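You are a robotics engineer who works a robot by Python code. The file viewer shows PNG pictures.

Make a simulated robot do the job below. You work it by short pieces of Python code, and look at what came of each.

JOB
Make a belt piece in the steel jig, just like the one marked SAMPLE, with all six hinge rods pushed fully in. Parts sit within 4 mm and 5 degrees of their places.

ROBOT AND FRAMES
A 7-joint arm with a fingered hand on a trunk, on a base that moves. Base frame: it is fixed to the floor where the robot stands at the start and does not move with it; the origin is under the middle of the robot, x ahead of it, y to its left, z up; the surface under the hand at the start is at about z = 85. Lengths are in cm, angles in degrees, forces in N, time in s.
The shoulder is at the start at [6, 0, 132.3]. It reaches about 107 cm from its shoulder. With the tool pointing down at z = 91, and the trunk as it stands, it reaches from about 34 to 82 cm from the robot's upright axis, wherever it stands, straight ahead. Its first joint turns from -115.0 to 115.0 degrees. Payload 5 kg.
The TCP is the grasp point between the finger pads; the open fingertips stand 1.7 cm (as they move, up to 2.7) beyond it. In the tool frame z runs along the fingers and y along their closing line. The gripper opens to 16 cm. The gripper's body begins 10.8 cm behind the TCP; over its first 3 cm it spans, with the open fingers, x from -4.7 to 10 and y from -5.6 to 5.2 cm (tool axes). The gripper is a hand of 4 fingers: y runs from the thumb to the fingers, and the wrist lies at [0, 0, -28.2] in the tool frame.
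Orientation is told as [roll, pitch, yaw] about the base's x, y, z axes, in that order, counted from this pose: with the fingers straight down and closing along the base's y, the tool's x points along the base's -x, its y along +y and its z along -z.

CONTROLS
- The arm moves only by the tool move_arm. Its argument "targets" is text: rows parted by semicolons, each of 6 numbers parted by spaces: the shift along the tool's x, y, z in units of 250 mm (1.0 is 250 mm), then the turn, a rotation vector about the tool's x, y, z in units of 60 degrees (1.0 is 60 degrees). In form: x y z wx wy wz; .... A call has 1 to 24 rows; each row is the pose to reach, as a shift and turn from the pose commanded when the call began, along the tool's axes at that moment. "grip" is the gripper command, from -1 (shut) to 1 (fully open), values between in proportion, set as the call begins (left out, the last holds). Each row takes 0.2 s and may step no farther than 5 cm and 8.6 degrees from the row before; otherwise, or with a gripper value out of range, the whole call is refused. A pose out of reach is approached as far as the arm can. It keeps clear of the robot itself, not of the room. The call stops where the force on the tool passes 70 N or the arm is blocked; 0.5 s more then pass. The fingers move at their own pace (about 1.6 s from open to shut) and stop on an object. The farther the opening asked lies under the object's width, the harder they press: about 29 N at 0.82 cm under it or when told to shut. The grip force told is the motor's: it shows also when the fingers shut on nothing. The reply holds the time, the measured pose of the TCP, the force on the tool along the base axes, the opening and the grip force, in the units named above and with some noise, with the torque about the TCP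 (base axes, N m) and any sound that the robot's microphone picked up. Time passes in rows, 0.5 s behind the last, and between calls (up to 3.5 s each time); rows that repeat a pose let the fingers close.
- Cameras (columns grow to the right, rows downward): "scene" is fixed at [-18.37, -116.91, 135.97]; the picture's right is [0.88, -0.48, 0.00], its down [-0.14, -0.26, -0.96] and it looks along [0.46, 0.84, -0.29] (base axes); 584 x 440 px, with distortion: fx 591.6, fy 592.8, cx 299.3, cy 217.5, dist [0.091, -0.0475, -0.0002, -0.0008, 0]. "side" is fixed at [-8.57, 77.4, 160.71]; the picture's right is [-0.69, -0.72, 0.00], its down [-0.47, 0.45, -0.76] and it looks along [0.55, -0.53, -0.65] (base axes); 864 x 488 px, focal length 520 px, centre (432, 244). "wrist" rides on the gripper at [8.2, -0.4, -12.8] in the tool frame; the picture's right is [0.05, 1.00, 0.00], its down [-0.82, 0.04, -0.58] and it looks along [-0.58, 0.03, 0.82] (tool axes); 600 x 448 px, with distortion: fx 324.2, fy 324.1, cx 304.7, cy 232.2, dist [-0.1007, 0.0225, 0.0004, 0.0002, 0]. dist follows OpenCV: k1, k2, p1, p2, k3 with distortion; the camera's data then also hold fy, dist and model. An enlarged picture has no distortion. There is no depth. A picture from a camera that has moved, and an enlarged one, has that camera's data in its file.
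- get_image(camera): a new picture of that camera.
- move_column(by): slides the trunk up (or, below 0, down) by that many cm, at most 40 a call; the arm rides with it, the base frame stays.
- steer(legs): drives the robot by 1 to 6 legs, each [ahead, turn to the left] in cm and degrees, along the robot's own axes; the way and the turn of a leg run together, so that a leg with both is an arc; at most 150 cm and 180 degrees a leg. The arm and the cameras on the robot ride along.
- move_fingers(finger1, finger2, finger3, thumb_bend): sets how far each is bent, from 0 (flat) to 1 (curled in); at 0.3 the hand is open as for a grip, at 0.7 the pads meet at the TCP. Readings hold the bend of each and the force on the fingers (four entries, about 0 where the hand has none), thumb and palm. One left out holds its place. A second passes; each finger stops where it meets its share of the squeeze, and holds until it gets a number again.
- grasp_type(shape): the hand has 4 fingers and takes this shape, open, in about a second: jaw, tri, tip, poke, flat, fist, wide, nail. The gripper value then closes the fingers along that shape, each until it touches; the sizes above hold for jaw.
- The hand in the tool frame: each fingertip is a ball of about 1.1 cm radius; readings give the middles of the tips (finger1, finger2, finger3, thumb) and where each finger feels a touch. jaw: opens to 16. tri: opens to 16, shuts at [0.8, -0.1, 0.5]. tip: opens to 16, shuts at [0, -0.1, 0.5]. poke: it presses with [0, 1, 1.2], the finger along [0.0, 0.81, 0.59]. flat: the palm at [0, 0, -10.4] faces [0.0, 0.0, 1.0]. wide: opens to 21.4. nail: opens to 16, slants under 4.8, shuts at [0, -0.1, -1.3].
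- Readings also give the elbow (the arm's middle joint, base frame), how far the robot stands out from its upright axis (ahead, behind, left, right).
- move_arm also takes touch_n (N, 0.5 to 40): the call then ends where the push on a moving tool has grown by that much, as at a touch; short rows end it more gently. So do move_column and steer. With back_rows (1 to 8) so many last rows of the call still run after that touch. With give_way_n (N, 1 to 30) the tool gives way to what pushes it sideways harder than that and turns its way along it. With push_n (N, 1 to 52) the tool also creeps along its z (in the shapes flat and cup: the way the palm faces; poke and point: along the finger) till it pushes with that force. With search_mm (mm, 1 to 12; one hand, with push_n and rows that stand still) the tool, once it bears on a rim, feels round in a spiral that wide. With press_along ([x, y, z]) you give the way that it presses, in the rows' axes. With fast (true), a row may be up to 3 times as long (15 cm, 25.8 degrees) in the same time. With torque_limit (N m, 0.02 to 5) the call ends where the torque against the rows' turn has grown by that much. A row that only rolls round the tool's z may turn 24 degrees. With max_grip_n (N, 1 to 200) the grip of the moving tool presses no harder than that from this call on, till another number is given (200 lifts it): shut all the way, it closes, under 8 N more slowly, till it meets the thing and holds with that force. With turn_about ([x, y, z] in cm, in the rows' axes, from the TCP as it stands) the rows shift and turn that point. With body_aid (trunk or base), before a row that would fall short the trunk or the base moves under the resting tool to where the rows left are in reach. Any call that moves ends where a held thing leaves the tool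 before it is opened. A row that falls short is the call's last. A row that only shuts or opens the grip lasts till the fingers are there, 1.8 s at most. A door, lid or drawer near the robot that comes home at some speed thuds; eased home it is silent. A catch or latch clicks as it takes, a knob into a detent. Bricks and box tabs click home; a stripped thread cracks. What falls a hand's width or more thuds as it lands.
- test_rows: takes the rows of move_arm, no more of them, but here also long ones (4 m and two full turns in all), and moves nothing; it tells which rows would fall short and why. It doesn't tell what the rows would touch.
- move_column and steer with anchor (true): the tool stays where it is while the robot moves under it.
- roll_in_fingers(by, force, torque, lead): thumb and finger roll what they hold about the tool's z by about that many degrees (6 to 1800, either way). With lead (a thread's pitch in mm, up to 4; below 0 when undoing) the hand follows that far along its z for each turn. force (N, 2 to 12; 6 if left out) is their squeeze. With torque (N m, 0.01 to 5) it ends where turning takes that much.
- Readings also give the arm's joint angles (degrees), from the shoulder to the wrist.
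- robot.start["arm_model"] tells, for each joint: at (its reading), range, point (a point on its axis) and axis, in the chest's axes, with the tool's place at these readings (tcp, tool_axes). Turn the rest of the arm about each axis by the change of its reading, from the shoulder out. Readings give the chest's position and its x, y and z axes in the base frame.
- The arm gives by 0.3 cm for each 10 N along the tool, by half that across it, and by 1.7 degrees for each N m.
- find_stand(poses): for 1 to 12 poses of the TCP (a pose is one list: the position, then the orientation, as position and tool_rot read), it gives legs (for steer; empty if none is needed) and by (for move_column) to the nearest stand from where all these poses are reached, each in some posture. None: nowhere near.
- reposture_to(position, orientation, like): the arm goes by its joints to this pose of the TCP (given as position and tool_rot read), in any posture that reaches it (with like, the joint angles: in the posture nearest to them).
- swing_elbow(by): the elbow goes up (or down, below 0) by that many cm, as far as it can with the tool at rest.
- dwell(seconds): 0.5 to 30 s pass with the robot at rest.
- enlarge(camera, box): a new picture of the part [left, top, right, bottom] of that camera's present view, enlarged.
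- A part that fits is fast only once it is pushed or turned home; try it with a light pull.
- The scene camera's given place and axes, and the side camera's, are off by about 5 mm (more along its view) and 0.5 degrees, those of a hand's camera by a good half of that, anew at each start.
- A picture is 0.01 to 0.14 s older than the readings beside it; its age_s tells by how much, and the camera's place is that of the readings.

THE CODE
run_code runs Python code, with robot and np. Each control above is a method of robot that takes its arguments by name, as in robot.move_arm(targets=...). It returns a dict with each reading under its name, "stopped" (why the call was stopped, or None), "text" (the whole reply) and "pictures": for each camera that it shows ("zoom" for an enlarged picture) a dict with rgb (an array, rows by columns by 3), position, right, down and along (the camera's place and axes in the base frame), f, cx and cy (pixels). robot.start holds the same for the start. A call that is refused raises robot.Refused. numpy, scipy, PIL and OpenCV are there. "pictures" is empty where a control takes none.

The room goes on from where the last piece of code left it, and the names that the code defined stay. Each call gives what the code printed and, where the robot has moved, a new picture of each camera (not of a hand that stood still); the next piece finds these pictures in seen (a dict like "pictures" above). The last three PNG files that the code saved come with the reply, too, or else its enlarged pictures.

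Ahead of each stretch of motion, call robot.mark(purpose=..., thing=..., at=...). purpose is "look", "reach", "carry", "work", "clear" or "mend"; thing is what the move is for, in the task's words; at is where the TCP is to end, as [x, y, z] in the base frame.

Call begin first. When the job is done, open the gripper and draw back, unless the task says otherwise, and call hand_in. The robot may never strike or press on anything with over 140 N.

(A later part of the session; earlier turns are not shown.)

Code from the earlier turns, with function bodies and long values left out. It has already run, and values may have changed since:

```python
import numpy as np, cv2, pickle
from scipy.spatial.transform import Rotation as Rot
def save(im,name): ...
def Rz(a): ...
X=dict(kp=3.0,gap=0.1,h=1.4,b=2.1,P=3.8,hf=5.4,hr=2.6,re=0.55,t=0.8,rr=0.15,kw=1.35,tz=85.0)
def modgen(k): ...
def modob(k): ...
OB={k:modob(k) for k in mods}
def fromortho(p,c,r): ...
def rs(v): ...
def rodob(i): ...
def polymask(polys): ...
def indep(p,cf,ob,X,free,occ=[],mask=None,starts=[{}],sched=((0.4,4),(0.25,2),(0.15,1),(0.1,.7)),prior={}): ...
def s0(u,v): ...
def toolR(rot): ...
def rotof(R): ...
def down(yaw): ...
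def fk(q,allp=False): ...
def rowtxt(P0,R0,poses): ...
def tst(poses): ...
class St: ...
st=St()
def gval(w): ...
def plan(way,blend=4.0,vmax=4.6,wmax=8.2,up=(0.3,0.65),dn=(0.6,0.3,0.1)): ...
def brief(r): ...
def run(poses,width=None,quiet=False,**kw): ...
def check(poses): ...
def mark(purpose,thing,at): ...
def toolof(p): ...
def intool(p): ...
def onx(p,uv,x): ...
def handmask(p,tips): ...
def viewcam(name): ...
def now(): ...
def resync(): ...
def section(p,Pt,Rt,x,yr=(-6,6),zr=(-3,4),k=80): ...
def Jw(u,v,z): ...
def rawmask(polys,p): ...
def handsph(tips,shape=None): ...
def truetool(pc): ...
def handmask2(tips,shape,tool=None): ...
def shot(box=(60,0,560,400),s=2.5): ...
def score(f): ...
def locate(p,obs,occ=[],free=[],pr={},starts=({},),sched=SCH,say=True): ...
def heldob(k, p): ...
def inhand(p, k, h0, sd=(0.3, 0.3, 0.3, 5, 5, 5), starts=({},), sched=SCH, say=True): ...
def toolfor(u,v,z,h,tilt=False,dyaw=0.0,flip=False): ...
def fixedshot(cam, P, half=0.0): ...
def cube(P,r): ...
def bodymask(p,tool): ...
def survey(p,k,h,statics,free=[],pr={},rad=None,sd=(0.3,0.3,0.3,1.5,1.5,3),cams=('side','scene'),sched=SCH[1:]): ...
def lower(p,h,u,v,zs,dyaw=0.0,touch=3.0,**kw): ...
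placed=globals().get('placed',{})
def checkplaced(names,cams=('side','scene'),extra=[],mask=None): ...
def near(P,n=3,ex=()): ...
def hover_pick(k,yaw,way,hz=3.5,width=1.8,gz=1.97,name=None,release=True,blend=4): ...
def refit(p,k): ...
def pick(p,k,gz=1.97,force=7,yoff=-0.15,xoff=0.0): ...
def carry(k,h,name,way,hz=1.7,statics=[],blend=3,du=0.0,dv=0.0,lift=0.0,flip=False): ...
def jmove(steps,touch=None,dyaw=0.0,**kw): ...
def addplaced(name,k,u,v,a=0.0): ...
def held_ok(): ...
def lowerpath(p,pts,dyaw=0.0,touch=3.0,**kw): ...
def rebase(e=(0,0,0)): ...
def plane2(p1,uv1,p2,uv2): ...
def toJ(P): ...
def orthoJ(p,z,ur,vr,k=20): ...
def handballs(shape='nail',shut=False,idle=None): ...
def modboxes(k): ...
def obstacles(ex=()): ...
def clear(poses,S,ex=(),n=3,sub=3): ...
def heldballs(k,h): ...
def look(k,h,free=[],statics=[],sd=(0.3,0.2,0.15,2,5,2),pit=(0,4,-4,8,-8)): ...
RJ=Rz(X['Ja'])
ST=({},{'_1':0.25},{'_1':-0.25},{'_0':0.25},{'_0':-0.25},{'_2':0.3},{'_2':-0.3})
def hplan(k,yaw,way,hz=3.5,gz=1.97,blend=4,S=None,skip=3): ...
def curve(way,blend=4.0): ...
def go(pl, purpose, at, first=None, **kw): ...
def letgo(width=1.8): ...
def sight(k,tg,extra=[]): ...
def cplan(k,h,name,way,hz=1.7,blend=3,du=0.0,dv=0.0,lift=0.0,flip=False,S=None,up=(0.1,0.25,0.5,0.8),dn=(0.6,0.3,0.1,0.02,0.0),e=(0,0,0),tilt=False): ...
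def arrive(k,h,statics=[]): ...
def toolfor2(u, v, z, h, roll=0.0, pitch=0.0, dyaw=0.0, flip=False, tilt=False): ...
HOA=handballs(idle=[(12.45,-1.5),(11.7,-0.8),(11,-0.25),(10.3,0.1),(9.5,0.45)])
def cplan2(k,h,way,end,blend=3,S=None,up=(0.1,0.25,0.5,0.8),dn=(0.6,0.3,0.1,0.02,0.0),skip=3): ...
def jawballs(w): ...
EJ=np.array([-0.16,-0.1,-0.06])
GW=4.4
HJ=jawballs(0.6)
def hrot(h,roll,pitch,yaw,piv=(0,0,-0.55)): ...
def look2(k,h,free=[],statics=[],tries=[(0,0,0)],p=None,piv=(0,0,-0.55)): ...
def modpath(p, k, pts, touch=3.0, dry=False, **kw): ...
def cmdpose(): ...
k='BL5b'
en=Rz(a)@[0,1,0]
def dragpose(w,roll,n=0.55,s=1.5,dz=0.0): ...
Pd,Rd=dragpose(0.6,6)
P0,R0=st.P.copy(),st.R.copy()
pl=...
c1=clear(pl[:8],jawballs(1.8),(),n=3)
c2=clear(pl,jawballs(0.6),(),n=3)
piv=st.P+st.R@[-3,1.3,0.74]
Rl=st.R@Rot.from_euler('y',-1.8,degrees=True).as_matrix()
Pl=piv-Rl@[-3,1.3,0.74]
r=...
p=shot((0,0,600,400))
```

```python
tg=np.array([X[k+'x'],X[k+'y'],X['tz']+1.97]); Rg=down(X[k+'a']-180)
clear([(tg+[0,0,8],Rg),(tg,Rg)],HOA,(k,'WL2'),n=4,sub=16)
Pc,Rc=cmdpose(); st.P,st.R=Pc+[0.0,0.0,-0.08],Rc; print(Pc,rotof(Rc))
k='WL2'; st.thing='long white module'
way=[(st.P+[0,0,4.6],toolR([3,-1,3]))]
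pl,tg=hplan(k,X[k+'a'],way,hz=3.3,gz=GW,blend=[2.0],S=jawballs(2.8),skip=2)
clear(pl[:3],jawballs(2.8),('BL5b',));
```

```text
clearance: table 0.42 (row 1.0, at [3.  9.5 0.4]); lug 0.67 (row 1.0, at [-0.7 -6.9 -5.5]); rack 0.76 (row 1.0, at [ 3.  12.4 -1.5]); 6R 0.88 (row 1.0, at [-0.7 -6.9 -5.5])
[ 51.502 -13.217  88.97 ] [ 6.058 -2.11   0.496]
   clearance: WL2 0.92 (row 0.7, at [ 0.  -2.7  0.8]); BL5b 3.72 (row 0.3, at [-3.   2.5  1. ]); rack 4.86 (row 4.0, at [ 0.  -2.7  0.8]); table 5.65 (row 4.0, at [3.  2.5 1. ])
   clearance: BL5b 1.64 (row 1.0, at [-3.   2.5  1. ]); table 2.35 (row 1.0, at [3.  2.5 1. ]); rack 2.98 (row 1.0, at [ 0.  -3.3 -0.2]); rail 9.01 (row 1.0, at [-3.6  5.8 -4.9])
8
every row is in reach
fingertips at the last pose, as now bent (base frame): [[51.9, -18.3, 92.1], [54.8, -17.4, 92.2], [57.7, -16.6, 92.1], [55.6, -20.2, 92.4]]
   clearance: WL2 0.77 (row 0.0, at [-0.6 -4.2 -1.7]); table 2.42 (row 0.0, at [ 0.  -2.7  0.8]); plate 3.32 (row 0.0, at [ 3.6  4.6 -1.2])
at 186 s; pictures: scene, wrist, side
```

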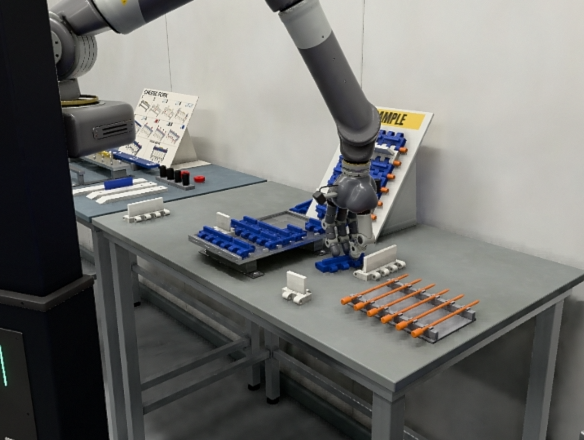

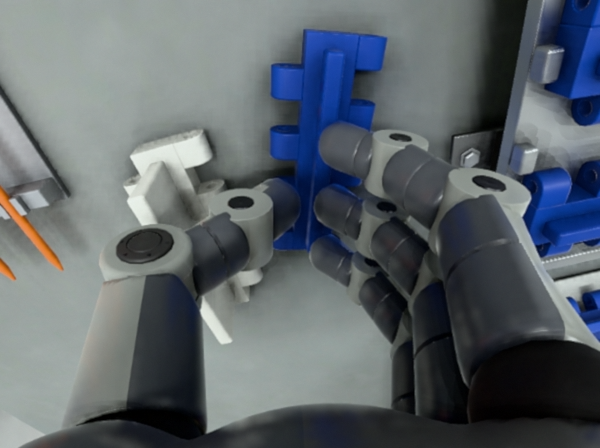

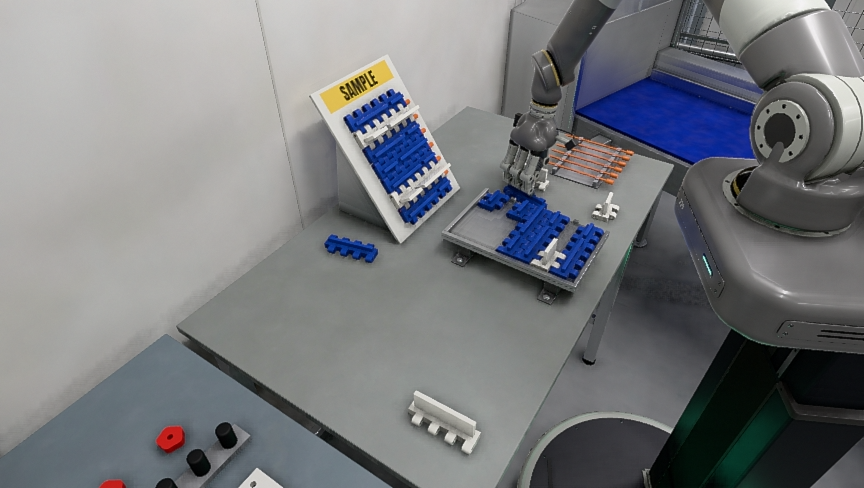

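```python
src='''
def pick(p,k,gz=1.97,force=7,yoff=-0.15,xoff=0.0,width=None,steps=(0.75,0.42,0.17,0.04,0)):
    refit(p,k); st.P,st.R=p['tool']
    cur=rotof(st.R)[2]; yaw=cur+(X[k+'a']-cur+90)%180-90; Rg=down(yaw)
    tg=np.array([X[k+'x'],X[k+'y'],X['tz']+gz])-Rz(yaw)@[xoff,yoff,0]; dz=st.P[2]-tg[2]
    r=run([(tg+[0,0,dz*s],Rg) for s in steps],quiet=True,width=width)
    if r['stopped']: brief(r); raise RuntimeError('stopped')
    r=run([(st.P,st.R)],width=0,max_grip_n=force)
    q=shot((200,50,420,290),3.5); h=inhand(q,k,[xoff,-0.2 if k[0]=='B' else 0,-gz,0,0,0],sd=(0.3,0.3,0.15,2,2,3)); save(q['hfit'].show(q,pad=100),'z1.png')
    return h
'''
open('lib16.py','w').write(src); exec(src)
way=[(st.P+[0,0,5],toolR([3,-1,3]))]
pl,tg=hplan(k,X[k+'a'],way,hz=3.7,gz=GW,blend=[2.0],S=jawballs(0.6),skip=2)
r=go(pl,'reach',tg); p=sight(k,tg)
```

```text
clearance: WL2 1.48 (row 1.7, at [ 0.  -1.6  0.5]); BL5b 4.51 (row 0.0, at [-3.   1.4  0.7]); rack 6.06 (row 4.0, at [ 0.  -1.6  0.5]); table 6.32 (row 4.0, at [3.  1.4 0.7])
   clearance: BL5b 2.50 (row 1.0, at [-3.   1.4  0.7]); table 2.62 (row 1.0, at [3.  1.4 0.7]); rack 3.92 (row 1.0, at [ 0.6 -3.  -1.7]); rail 9.43 (row 1.0, at [-3.6  5.4 -4.9])
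8
every row is in reach
fingertips at the last pose, as now bent (base frame): [[51.9, -18.3, 92.5], [54.8, -17.4, 92.6], [57.7, -16.6, 92.5], [55.6, -20.2, 92.8]]
t 187.9 stop None | pos [55.31, -18.87, 93.28] [0.0, 0.1, 15.6] | cmd [ 55.19 -18.82  93.16] [-0.    0.   15.75] 
   F [0.2, 0.1, 0.2] T [0.0, 0.01, -0.01] w 0.62 gf 0.0 ff [0.1, 0.0, 0.0, 0.0, 0.0, 0.0] 
   tips [[3.0, 1.29, 0.6], [-0.06, 1.32, 0.59], [-2.95, 1.38, 0.74], [0.0, -1.39, 0.41]] q [67.6, 57.9, 5.1, 83.5, -18.7, 45.2, -137.3]
    joints allow a turn about the tool's z of : [360.0, -50.0]
w74 tool [ 55.29  -18.7    93.076] [ 0.071  0.147 15.559] | minus cmd [ 0.099  0.121 -0.079] [ 0.071  0.147 -0.189] | minus reading [-0.02   0.17  -0.204]
   WL2 109/111 0.54; BL5b 114/132 1.47
at 188 s; pictures: scene, wrist, side, z1.png
```

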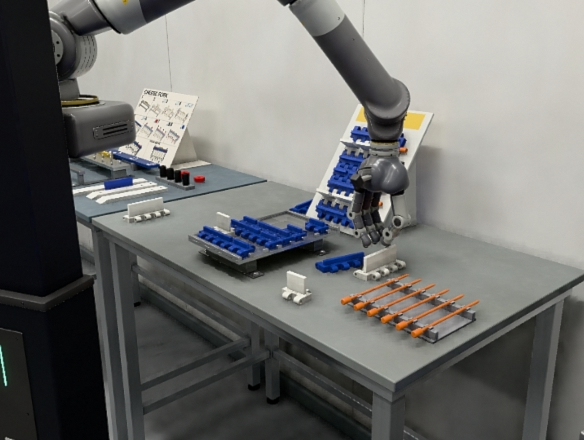

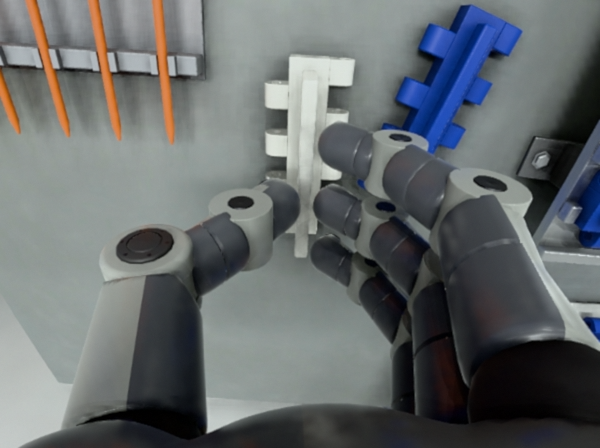

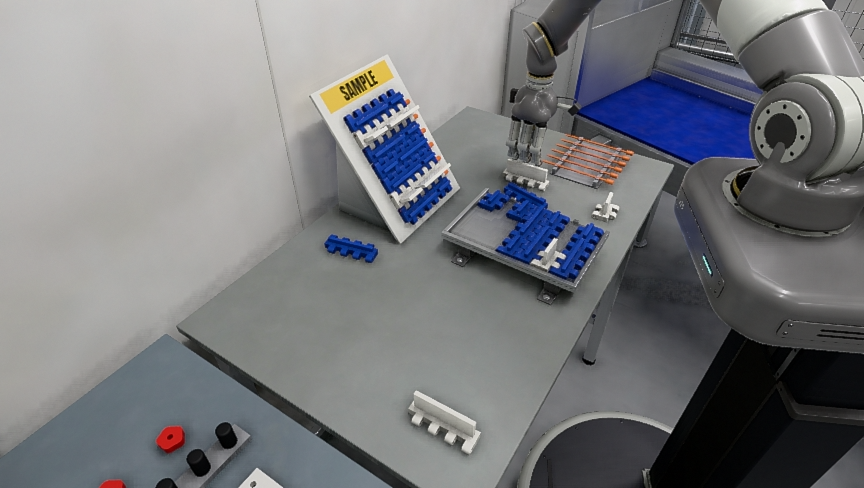

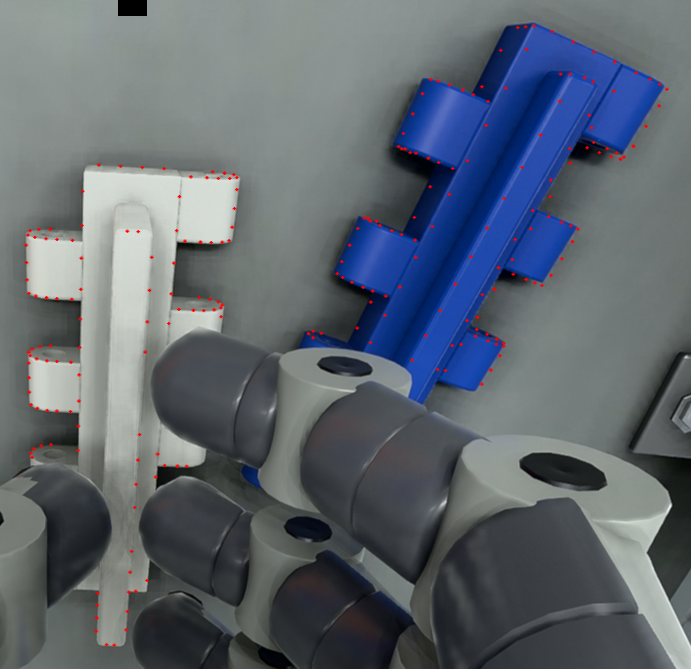

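```python
locate(p,[OB[k],OB['BL5b']],free=['BL5b'+s for s in 'xya'],starts=({},{'BL5by':-0.2})); print([X['BL5b'+s] for s in 'xya'])
h=pick(p,k,gz=GW,force=10,yoff=-0.04,width=2.5,steps=(0.9,0.68,0.4,0.17,0.04,0))
```

```text
w74 tool [ 55.283 -18.71   93.077] [ 0.066  0.146 15.67 ] | minus cmd [ 0.092  0.111 -0.079] [ 0.066  0.146 -0.079] | minus reading [-0.027  0.16  -0.203]
   WL2 108/111 0.31; BL5b 132/132 0.37
[np.float64(50.03376493879602), np.float64(-12.154846397689058), np.float64(0.4071397058629432)]
w74 tool [ 55.286 -18.71   93.088] [ 0.057  0.144 15.691] | minus cmd [ 0.095  0.111 -0.068] [ 0.057  0.144 -0.058] | minus reading [-0.024  0.16  -0.192]
   WL2 109/112 0.38; BL5b 132/132 0.38
t 191.3 stop None | pos [55.29, -18.97, 89.35] [0.0, -0.1, 16.1] | cmd [ 55.19 -18.78  89.46] [ 0.    0.   15.88] 
   F [0.7, -1.0, 0.3] T [0.02, -0.02, 0.0] w 0.32 gf 9.7 ff [3.6, 2.2, 3.8, 0.0, 9.6, 0.0] 
   tips [[2.97, 1.16, 0.59], [-0.02, 1.19, 0.58], [-2.98, 1.07, 0.68], [-0.08, -1.62, 0.36]] q [67.7, 62.1, 5.1, 81.9, -18.6, 42.2, -136.7]
    mean force : [-0.06, 0.14, 0.38]
    touch : [[3.07, 0.33, 0.61], [0.03, 0.17, 0.62], [-2.99, 0.1, 0.73], [0.02, -0.69, 0.39]]
    joints allow a turn about the tool's z of : [360.0, -50.0]
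w75 in hand [ 0.09  -0.21  -4.242 -0.152 -0.149 -1.544] sd [0.021 0.016 0.048 0.239 0.339 0.111] 95 / 95 0.45 px
at 191 s; pictures: scene, wrist, side, z1.png
```

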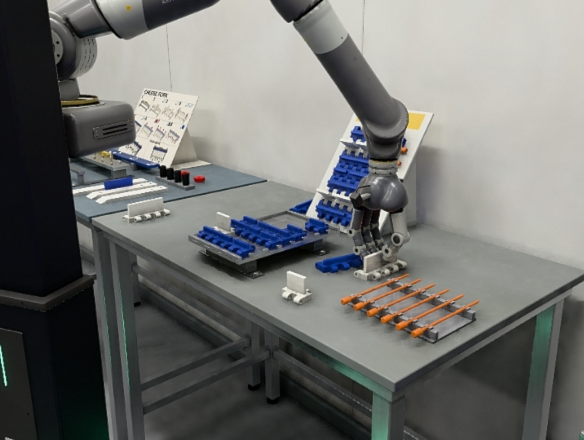

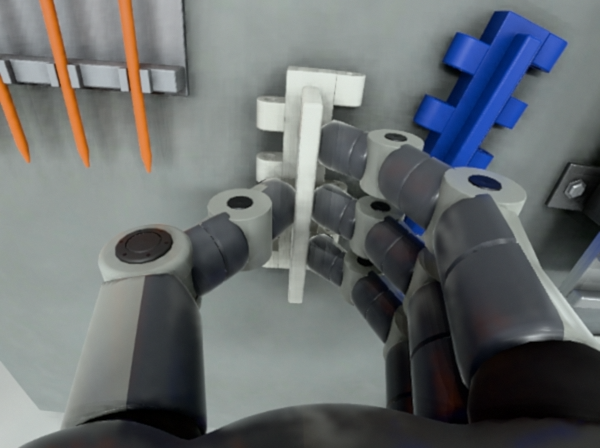

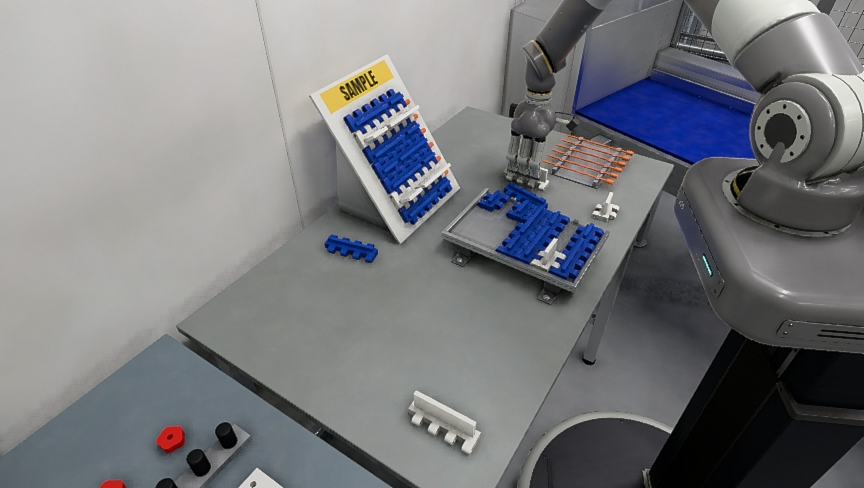

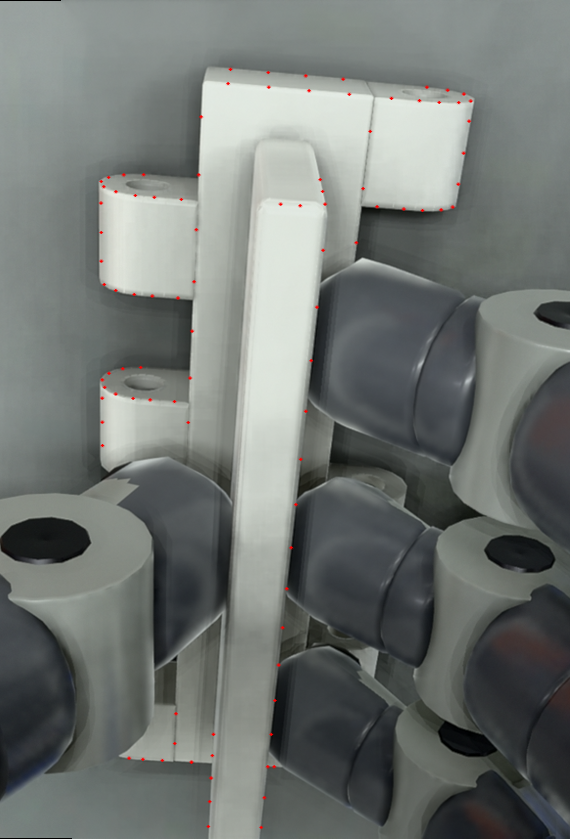

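```python
rebase(EJ); P0=st.P.copy(); h1=hrot(h,-4.5,0,0)
Ph,Rh_=toolfor2(3.08,-7.6,1.9,h1,tilt=True)
way=[(P0+[0,0,9],st.R),(Jw(13,1,13.5),down(-35)),(Ph+RJ@[1.0,0.3,4.5],Rh_)]
pl,ok=cplan2(k,h,way,(Ph,Rh_),blend=[3.5,6,3.5],S=HJ); print(ok)
if ok:
    r=go(pl,'carry',Ph-[0,0,1.8]); p,h,tj,ej=look2(k,h,tries=[(0,0,0),(-3,0,0),(-6,0,0),(-6,0,-2),(-3,0,2)],free=['0R','2R'])
```

```text
clearance: 0R 2.36 (row 15.0, at [ 0.  -1.6  0.5]); 2R 2.41 (row 15.0, at [-3.   1.4  0.7]); 0L 2.44 (row 15.0, at [ 0.  -1.6  0.5])
   clearance: 1L 2.76 (row 10.0, at [ 5.3 -0.2  3.6]); 2R 3.56 (row 10.0, at [-4.1  1.7  3.6]); 2L 3.61 (row 10.0, at [2.6 1.7 3.6])
20 rows every row is in reach
True
t 195.7 stop None | pos [31.67, -0.69, 96.35] [4.6, 0.3, -75.9] | cmd [31.71 -0.98 96.14] [  4.66   0.15 -75.71] 
   F [0.1, 0.3, -1.4] T [0.01, -0.02, 0.01] w 0.32 gf 9.6 ff [3.6, 2.3, 3.7, 0.0, 9.5, 0.0] 
   tips [[2.98, 1.19, 0.7], [-0.02, 1.19, 0.58], [-2.98, 1.07, 0.68], [-0.08, -1.62, 0.36]] q [56.8, 32.0, 1.9, 141.6, 29.3, 3.4, -60.7]
    touch : [[3.15, 0.29, 0.55], [-0.02, 0.13, 0.55], [-3.03, 0.18, 0.69], [0.02, -0.59, 0.49]]
    joints allow a turn about the tool's z of : [290.0, -210.0]
w76 tool [31.479 -0.802 96.258] [  4.633   0.392 -75.871] minus cmd [-0.23   0.182  0.12 ] minus reading [-0.191 -0.112 -0.092]
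   in hand [ 0.066 -0.392 -4.271 -3.253  0.242 -1.491] 
   in jig [ 2.806 -7.676  1.972] [ 1.369  0.753 -0.083]
   w76 held 98/102 0.74; w76 J 31/38 1.36; w76 0R 15/15 0.76; w76 0L 133/133 0.59; w76 2L 88/88 0.53; w76 3L 60/60 0.77; w76 3R 61/61 0.74; w76 6R 47/48 0.62; w76 1L 45/45 0.93; side held 145/148 0.67; side 0R 83/83 0.42; side 2R 14/14 0.47; scene held 153/160 0.65; scene 0R 91/92 0.44; scene 2R 68/70 0.61
    0R du -0.033 dv 0.033 yaw 0.10
    2R du 0.033 dv 0.009 yaw 0.72
at 196 s; pictures: scene, wrist, side
```

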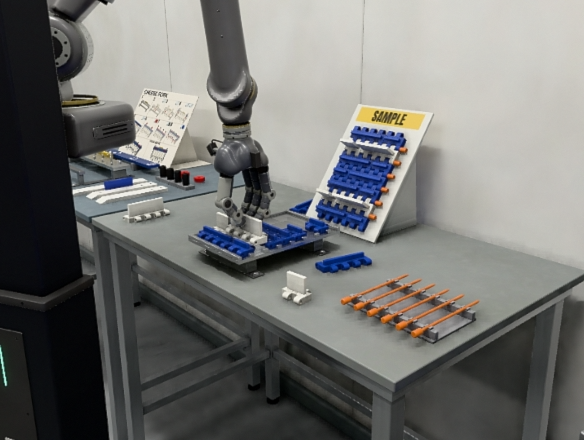

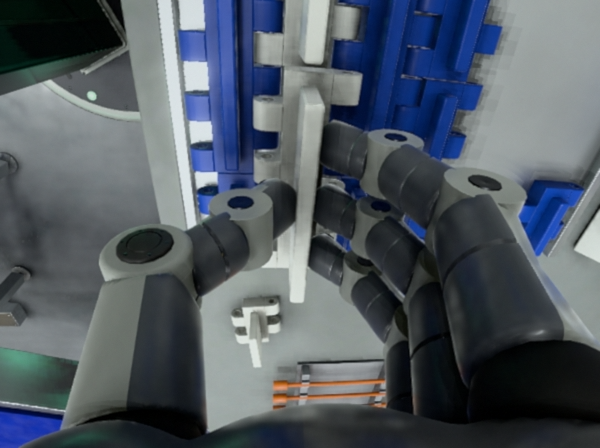

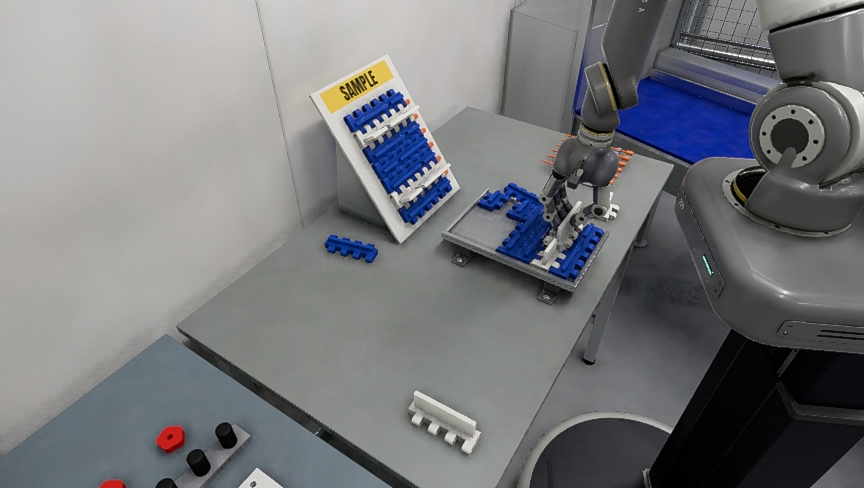

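```python
r=modpath(p,k,[(2.93,-7.63,1.8,0.6,0.4,0),(3.0,-7.59,1.58,0,0,0.1),(3.0,-7.59,1.53,0,0,0.1)],touch=3)
p,h,tj,ej=look2(k,h,tries=[(0,0,0)],free=['0R','2R','0L','2L','1L'])
```

```text
t 196.8 stop None | pos [31.92, -0.64, 95.93] [3.4, -0.3, -75.6] | cmd [31.69 -0.89 95.81] [  3.25  -0.33 -75.68] 
   F [0.3, -0.5, -0.2] T [-0.01, 0.0, 0.0] w 0.32 gf 9.3 ff [3.5, 2.3, 3.7, 0.1, 9.5, 0.1] 
   tips [[2.98, 1.19, 0.7], [-0.02, 1.19, 0.58], [-2.98, 1.07, 0.68], [-0.08, -1.62, 0.36]] q [52.6, 32.9, -1.5, 140.4, 28.9, 4.8, -60.1]
    touch : [[3.08, 0.34, 0.61], [0.04, 0.19, 0.62], [-2.99, 0.17, 0.67], [0.02, -0.65, 0.48]]
    joints allow a turn about the tool's z of : [290.0, -210.0]
w77 tool [31.706 -0.896 95.887] [  3.399  -0.172 -75.485] minus cmd [ 0.013 -0.002  0.075] minus reading [-0.214 -0.256 -0.043]
   in hand [ 0.068 -0.387 -4.266 -3.189  0.2   -1.492] 
   in jig [ 2.996 -7.562  1.609] [0.214 0.116 0.292]
   w77 held 96/101 0.52; w77 J 30/35 1.54; w77 0R 19/19 0.88; w77 0L 135/135 0.59; w77 2L 90/90 0.39; w77 3L 59/59 0.70; w77 3R 60/61 0.66; w77 6R 48/49 0.68; w77 1L 45/45 0.69; side held 141/145 0.71; side 0R 85/87 0.54; side 0L 130/131 0.44; side 2R 10/10 0.40; side 2L 142/143 0.49; side 1L 80/86 0.59; scene held 149/160 0.68; scene 0R 90/92 0.57; scene 0L 122/123 0.45; scene 2R 60/61 0.70; scene 1L 30/34 0.52
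    0R du -0.028 dv 0.032 yaw 0.20
    2R du 0.033 dv 0.013 yaw 0.73
    0L du 0.019 dv -0.112 yaw 0.13
    2L du 0.008 dv 0.066 yaw -0.25
    1L du -0.001 dv -0.126 yaw -0.84
at 197 s; pictures: scene, wrist, side
```

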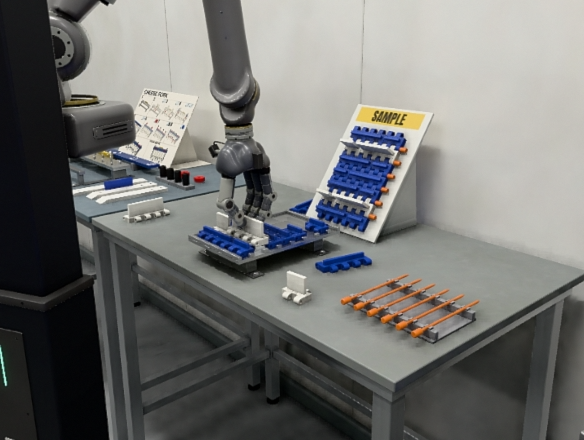

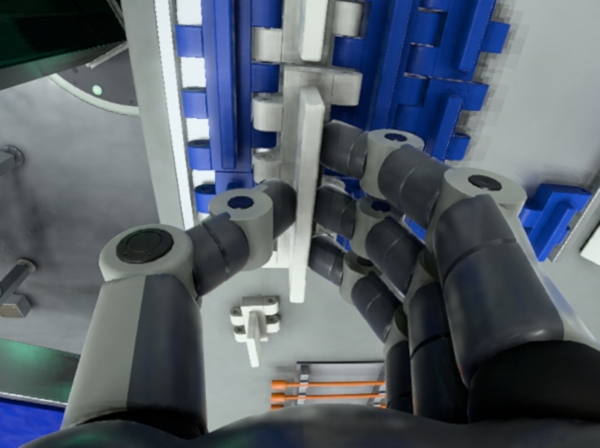

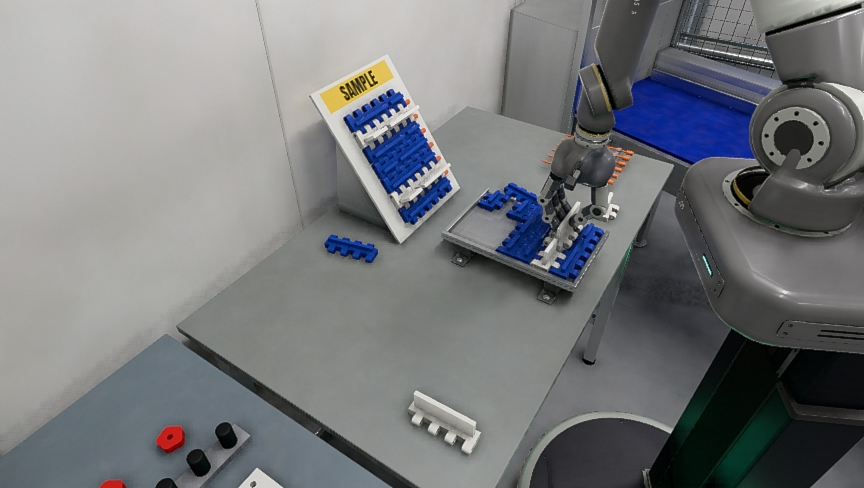

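```python
r=modpath(p,k,[(3.0,-7.58,1.3,0.1,0.1,0.2),(3.0,-7.6,1.0,0.1,0.1,0.15),(3.0,-7.62,0.6,0,0,0.1),(3.0,-7.63,0.25,0,0,0.1),(3.0,-7.64,0.07,0,0,0.1)],touch=3)
p,h,tj,ej=look2(k,h,tries=[(0,0,0),(0,3,0),(0,-3,0),(3,0,0)],free=['0R','2R','0L','2L','1L'])
```

```text
t 198.0 stop stopped in row 3: the force on the tool changed by as much as was asked; the commanded pose now lies on the row's line, as far along as the tool got | pos [31.98, -0.74, 95.59] [3.3, -0.3, -75.5] | cmd [31.98 -0.74 95.59] [  3.3  -0.3 -75.5] 
   F [0.1, 0.2, -1.4] T [-0.05, 0.01, 0.01] w 0.29 gf 10.1 ff [3.7, 2.7, 3.6, 0.0, 9.8, 0.0] 
   tips [[2.98, 1.19, 0.7], [-0.02, 1.19, 0.58], [-2.98, 1.07, 0.68], [0.02, -1.49, 0.36]] q [53.7, 33.6, -0.6, 140.3, 28.9, 4.1, -60.1]
    touch : [[3.1, 0.3, 0.6], [-0.04, 0.28, 0.57], [-3.05, 0.21, 0.7], [0.01, -0.48, 0.5]]
    joints allow a turn about the tool's z of : [290.0, -210.0]
    stopped in row 3 : the force on the tool changed by as much as was asked; the commanded pose now lies on the row's line, as far along as the tool got
w78 tool [31.617 -0.934 95.506] [  3.344  -0.114 -75.487] minus cmd [-0.363 -0.194 -0.084] minus reading [-0.363 -0.194 -0.084]
   in hand [-0.143 -0.364 -4.276 -3.16   3.536 -1.562] 
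   in jig [ 2.797 -7.643  1.219] [0.192 3.508 0.415]
   w78 held 102/105 0.79; w78 J 28/32 1.66; w78 0R 18/18 0.73; w78 0L 130/130 0.84; w78 2L 82/82 0.30; w78 3L 59/59 0.78; w78 3R 62/62 0.79; w78 6R 49/50 0.57; w78 1L 40/40 0.54; side held 141/142 0.60; side 0R 82/82 0.48; side 0L 140/140 0.45; side 2R 10/11 0.53; side 2L 134/137 0.58; side 1L 92/96 0.57; scene held 121/131 0.61; scene 0R 77/78 0.65; scene 0L 114/115 0.55; scene 2R 54/58 0.72; scene 1L 22/26 0.42
    0R du -0.062 dv -0.015 yaw 0.31
    2R du -0.025 dv 0.056 yaw 0.67
    0L du -0.051 dv -0.120 yaw 0.33
    2L du -0.068 dv 0.072 yaw -0.28
    1L du -0.004 dv -0.127 yaw -0.97
at 198 s; pictures: scene, wrist, side
```

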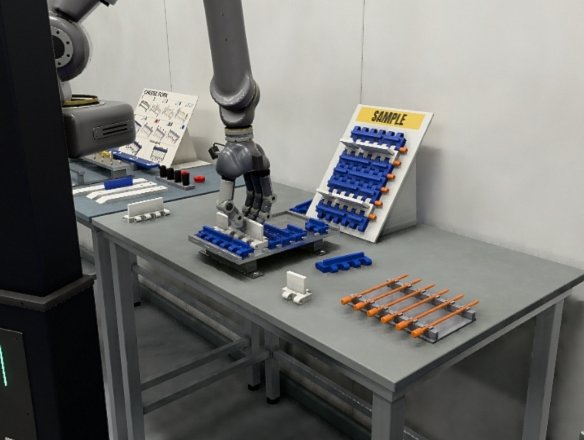

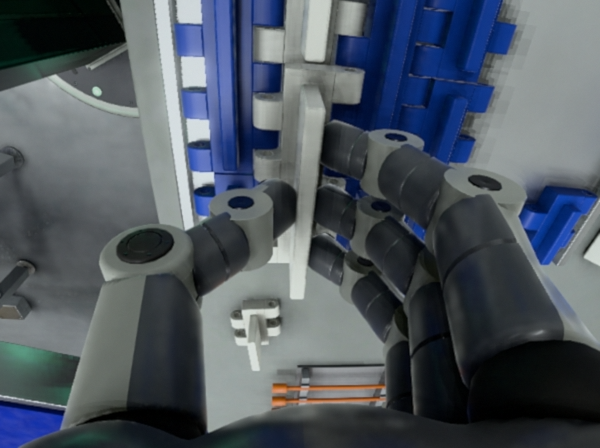

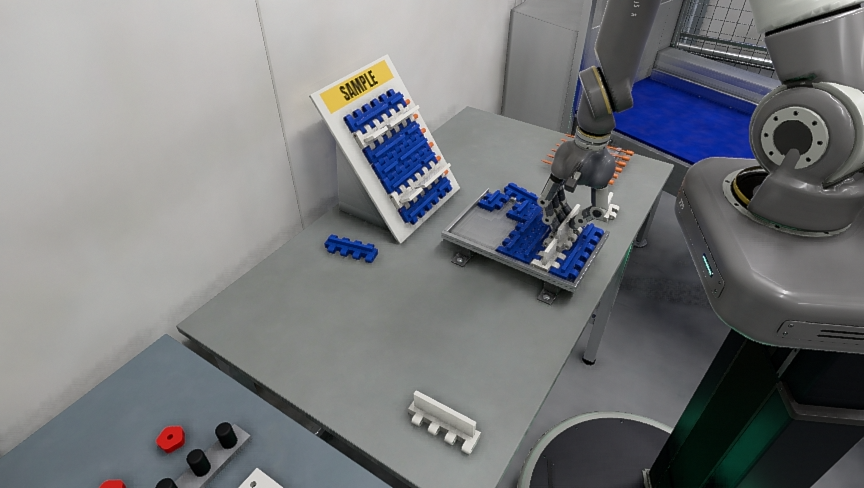

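View /workdir/runs/start0/z1.png

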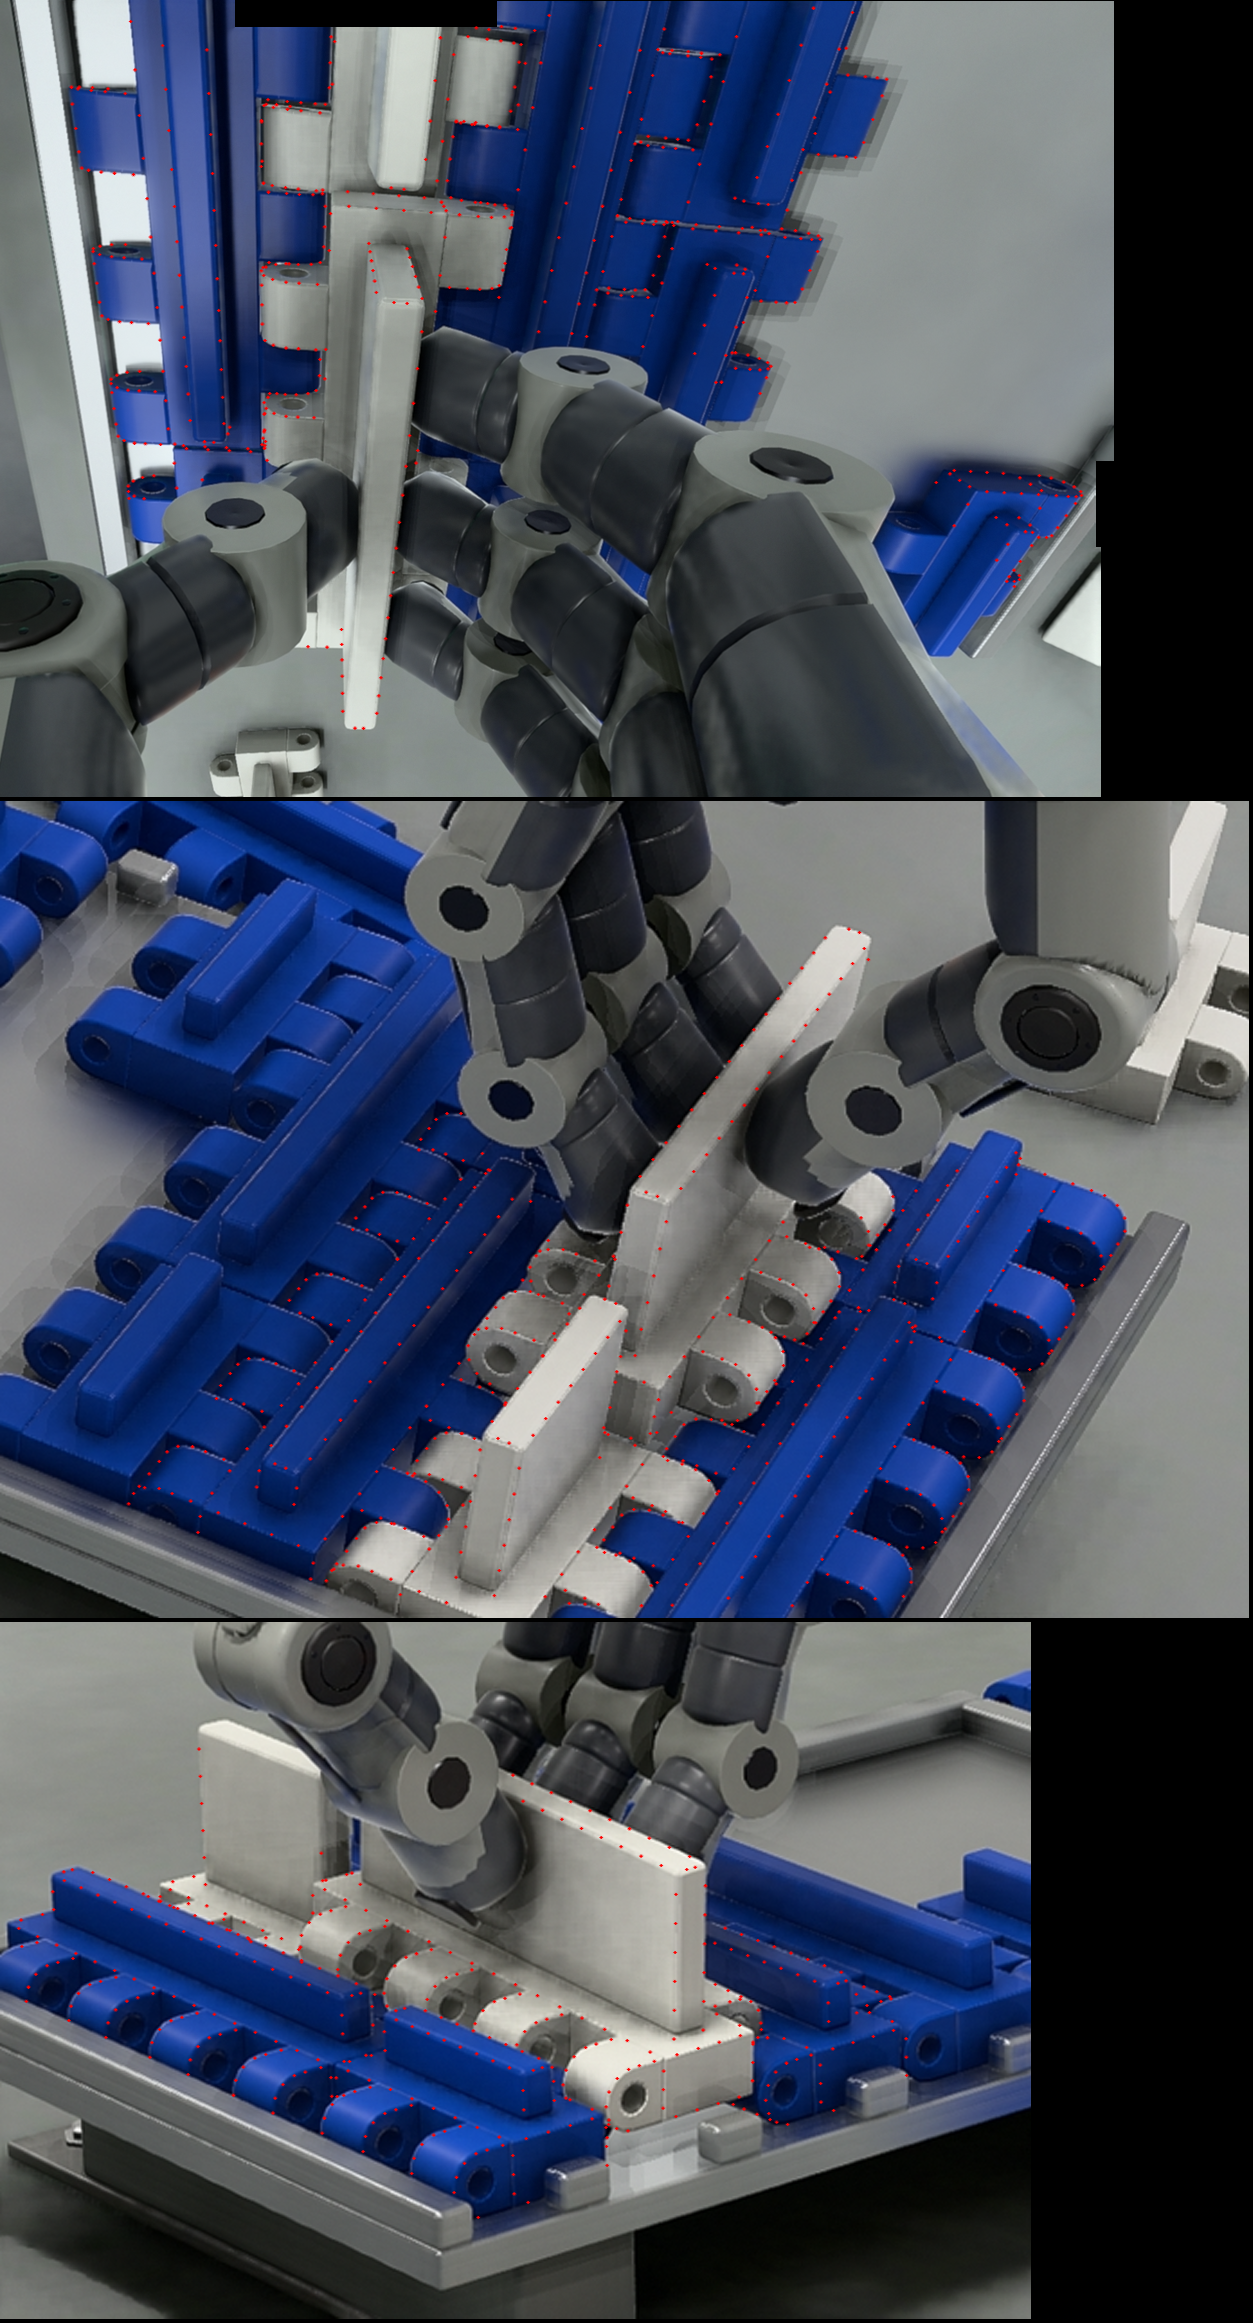

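```python
mark('mend',st.thing,st.P-[0,0,1.1])
r=modpath(p,k,[(2.95,-7.63,1.22,0.1,3.3,0.3),(3.07,-7.62,1.2,0.1,2.8,0.2),(3.08,-7.62,1.16,0.1,1.9,0.2)],touch=3)
p,h,tj,ej=look2(k,h,tries=[(0,0,0),(0,2,0),(0,-2,0)],free=['0R','2R','0L','2L','1L'])
```

```text
t 199.1 stop None | pos [31.86, -1.06, 95.4] [3.1, -2.1, -76.0] | cmd [31.68 -1.09 95.45] [  3.21  -1.72 -75.7 ] 
   F [-0.7, 0.6, -0.4] T [0.03, -0.02, 0.03] w 0.29 gf 10.3 ff [3.6, 2.6, 4.1, 0.0, 10.3, 0.0] 
   tips [[2.98, 1.19, 0.7], [-0.02, 1.19, 0.58], [-2.98, 1.07, 0.68], [0.02, -1.49, 0.36]] q [50.3, 33.8, -2.8, 140.6, 29.9, 2.6, -58.3]
    touch : [[3.09, 0.23, 0.63], [-0.08, 0.21, 0.63], [-2.94, 0.13, 0.74], [-0.06, -0.51, 0.5]]
    joints allow a turn about the tool's z of : [290.0, -220.0]
w79 tool [31.766 -1.138 95.358] [  3.214  -1.989 -75.972] minus cmd [ 0.084 -0.051 -0.091] minus reading [-0.094 -0.078 -0.042]
   in hand [-0.167 -0.374 -4.229 -3.153  3.622 -2.157] 
   in jig [ 3.142 -7.563  1.114] [ 0.134  1.749 -0.665]
   w79 held 103/107 0.63; w79 J 26/32 0.70; w79 0R 22/23 1.13; w79 0L 132/133 0.86; w79 2L 75/78 0.72; w79 3L 57/57 0.69; w79 3R 67/68 0.66; w79 6R 54/55 0.64; w79 1L 43/43 0.53; side held 140/144 0.72; side 0R 83/84 0.46; side 0L 140/140 0.44; side 2R 9/9 1.10; side 2L 138/139 0.54; side 1L 88/95 0.60; scene held 120/129 0.55; scene 0R 80/80 0.60; scene 0L 113/115 0.60; scene 2R 51/54 1.04; scene 2L 4/4 1.11; scene 1L 26/31 0.52
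    0R du -0.031 dv -0.043 yaw -0.29
    2R du -0.032 dv 0.035 yaw 0.73
    0L du 0.006 dv -0.116 yaw 0.04
    2L du 0.000 dv 0.042 yaw -0.03
    1L du -0.005 dv -0.126 yaw -0.97
at 199 s; pictures: scene, wrist, side
```

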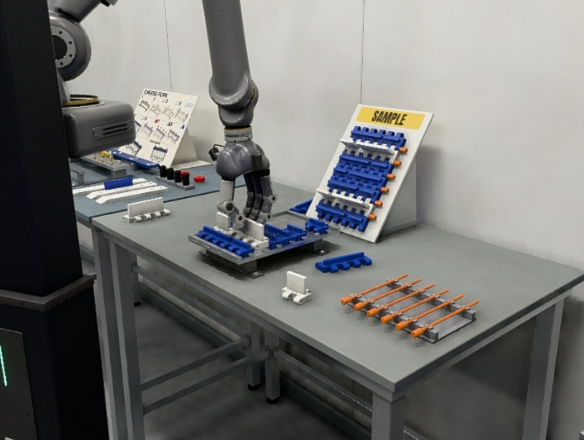

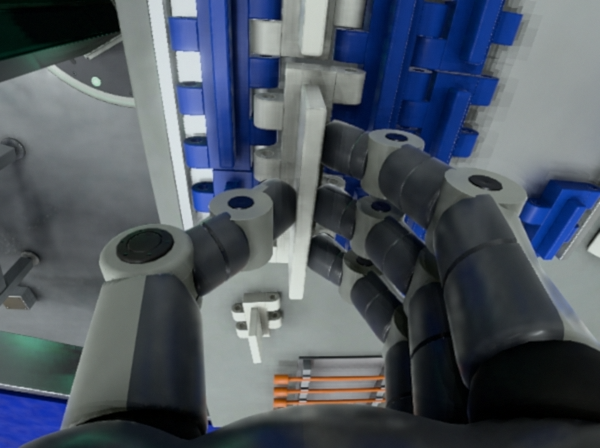

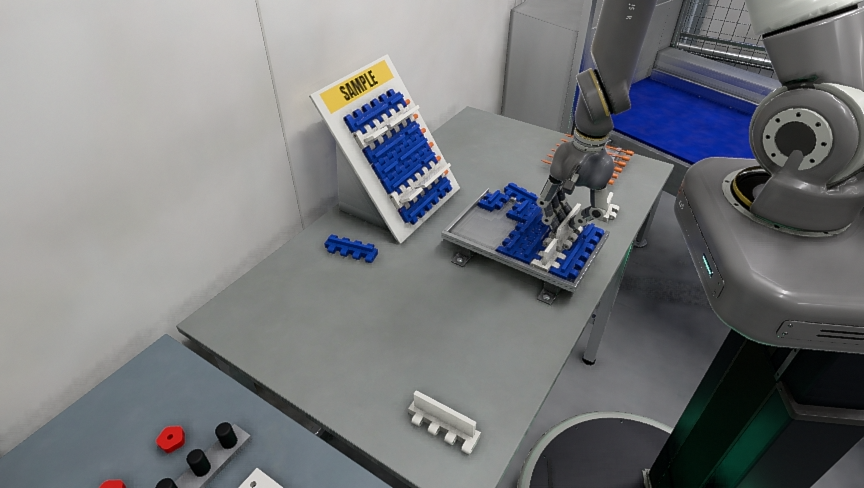

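```python
mark('carry',st.thing,st.P-[0,0,1.05])
r=modpath(p,k,[(3.07,-7.59,1.08,0.1,0.9,-0.3),(2.99,-7.61,0.98,0.1,0.3,0),(2.98,-7.62,0.65,0,0.1,0),(2.99,-7.63,0.3,0,0,0),(3.0,-7.63,0.09,0,0,0)],touch=3)
p,h,tj,ej=look2(k,h,tries=[(0,0,0),(0,2,0),(0,-2,0)],free=['0R','2R','0L','2L','1L'])
```

```text
t 200.6 stop None | pos [31.92, -0.74, 94.34] [3.1, -3.9, -75.4] | cmd [31.65 -0.88 94.33] [  3.02  -3.73 -75.3 ] 
   F [-0.3, 1.0, 0.1] T [0.02, -0.02, 0.02] w 0.29 gf 9.8 ff [3.5, 2.7, 4.2, 0.1, 10.5, 0.0] 
   tips [[2.98, 1.19, 0.7], [-0.02, 1.19, 0.58], [-2.98, 1.07, 0.68], [0.04, -1.63, 0.31]] q [48.4, 35.7, -2.8, 140.9, 31.2, -1.3, -56.4]
    touch : [[3.05, 0.25, 0.56], [0.02, 0.19, 0.57], [-2.92, -0.01, 0.71], [-0.01, -0.59, 0.47]]
    joints allow a turn about the tool's z of : [280.0, -300.0]
w80 tool [31.662 -0.898 94.355] [  3.129  -3.727 -75.388] minus cmd [ 0.012 -0.015  0.023] minus reading [-0.258 -0.158  0.015]
   in hand [-0.159 -0.368 -4.231 -3.117  3.458 -2.289] 
   in jig [ 3.024 -7.607  0.111] [ 0.152 -0.147 -0.226]
   w80 held 84/90 0.65; w80 J 25/29 0.75; w80 0R 13/13 0.69; w80 0L 137/137 0.83; w80 2L 93/93 0.47; w80 3L 58/58 0.83; w80 3R 58/58 0.59; w80 6R 42/42 0.74; w80 1L 41/41 0.81; side held 82/88 0.42; side 0R 68/68 0.39; side 0L 172/175 0.43; side 2L 144/146 0.40; side 1L 96/99 0.58; scene held 91/99 0.59; scene 0R 87/87 0.70; scene 0L 117/120 0.60; scene 2R 54/56 0.86; scene 1L 24/29 0.83
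    0R du 0.003 dv -0.085 yaw -0.35
    2R du -0.023 dv 0.048 yaw 0.75
    0L du 0.020 dv -0.119 yaw -0.21
    2L du 0.068 dv 0.039 yaw 0.13
    1L du -0.010 dv -0.129 yaw -0.90
at 201 s; pictures: scene, wrist, side
```

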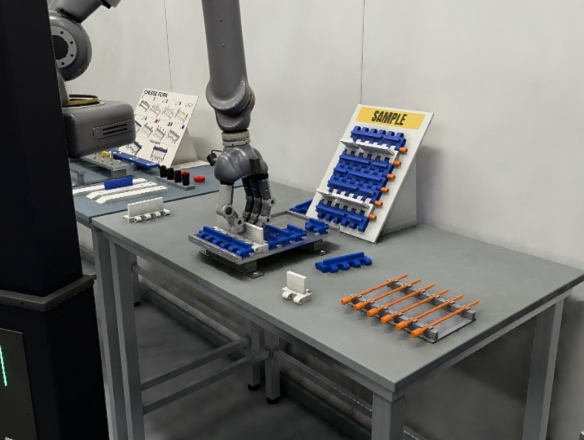

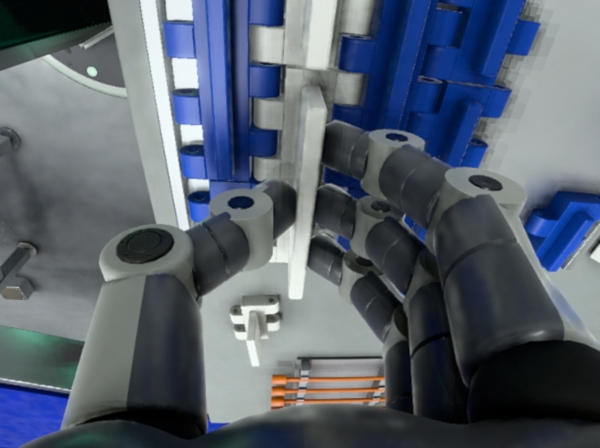

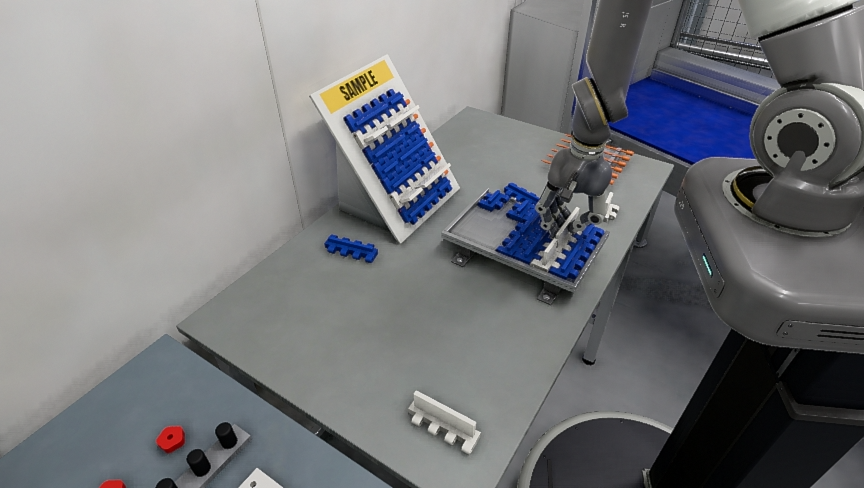

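```python
addplaced('1R','WL2',tj[0],tj[1],ej[2]); rebase(EJ); P0,R0=st.P.copy(),st.R.copy()
clear([(P0,R0),(P0+[0,0,3],R0)],jawballs(1.9),('1R',))
mark('clear',st.thing,P0+[0,0,5]); e0=rotof(R0)
r=run([(P0,R0),(P0+[0,0,0.6],R0),(P0+[0,0,2],R0),(P0+RJ@[0.3,0.3,3.9],toolR([2,-2.5,-77])),(P0+RJ@[1.2,1.0,5.2],toolR([1,-1,-81])),(P0+RJ@[1.8,1.5,5.6],toolR([0,0,-84]))],width=1.9,quiet=True); print(r['stopped'])
k='BL5b'; st.thing='long blue module'; tg=np.array([X[k+'x'],X[k+'y'],X['tz']+1.97]); mark('reach',st.thing,tg)
r=robot.grasp_type(shape='nail'); st.r=r
bj=toJ(tg); way=[(Jw(bj[0]-1,bj[1]-2,10.5),down(-150)),(Jw(bj[0]+0.4,bj[1],5),down(-179))]
pl,tg=hplan(k,X[k+'a']-180,way,blend=[5,3],skip=0)
```

```text
clearance: 2L 0.38 (row 0.0, at [3.  2.  0.8]); 2R 0.52 (row 0.0, at [-3.   2.   0.8]); 0R 0.63 (row 0.0, at [ 0.  -2.2  0.6])
None
   clearance: lug 2.65 (row 16.3, at [-0.6 -4.6 -2.1]); plate 2.94 (row 16.0, at [-0.6 -4.6 -2.1]); 6R 3.08 (row 16.0, at [ 0.  -6.4 -4.8]); BL5b 3.44 (row 16.0, at [ 0.   1.9 -1.2])
   clearance: lug 0.67 (row 1.0, at [-0.7 -6.9 -5.5]); rack 0.69 (row 1.0, at [ 3.  12.4 -1.5]); 6R 0.94 (row 1.0, at [-0.7 -6.9 -5.5]); plate 1.00 (row 1.0, at [ 0.  -6.  -4.1])
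18
every row is in reach
fingertips at the last pose, as now bent (base frame): [[53.2, -23.5, 91.4], [50.2, -20.9, 90.0], [47.2, -24.2, 91.9], [50.0, -3.1, 90.1]]
at 204 s; pictures: scene, wrist, side
```

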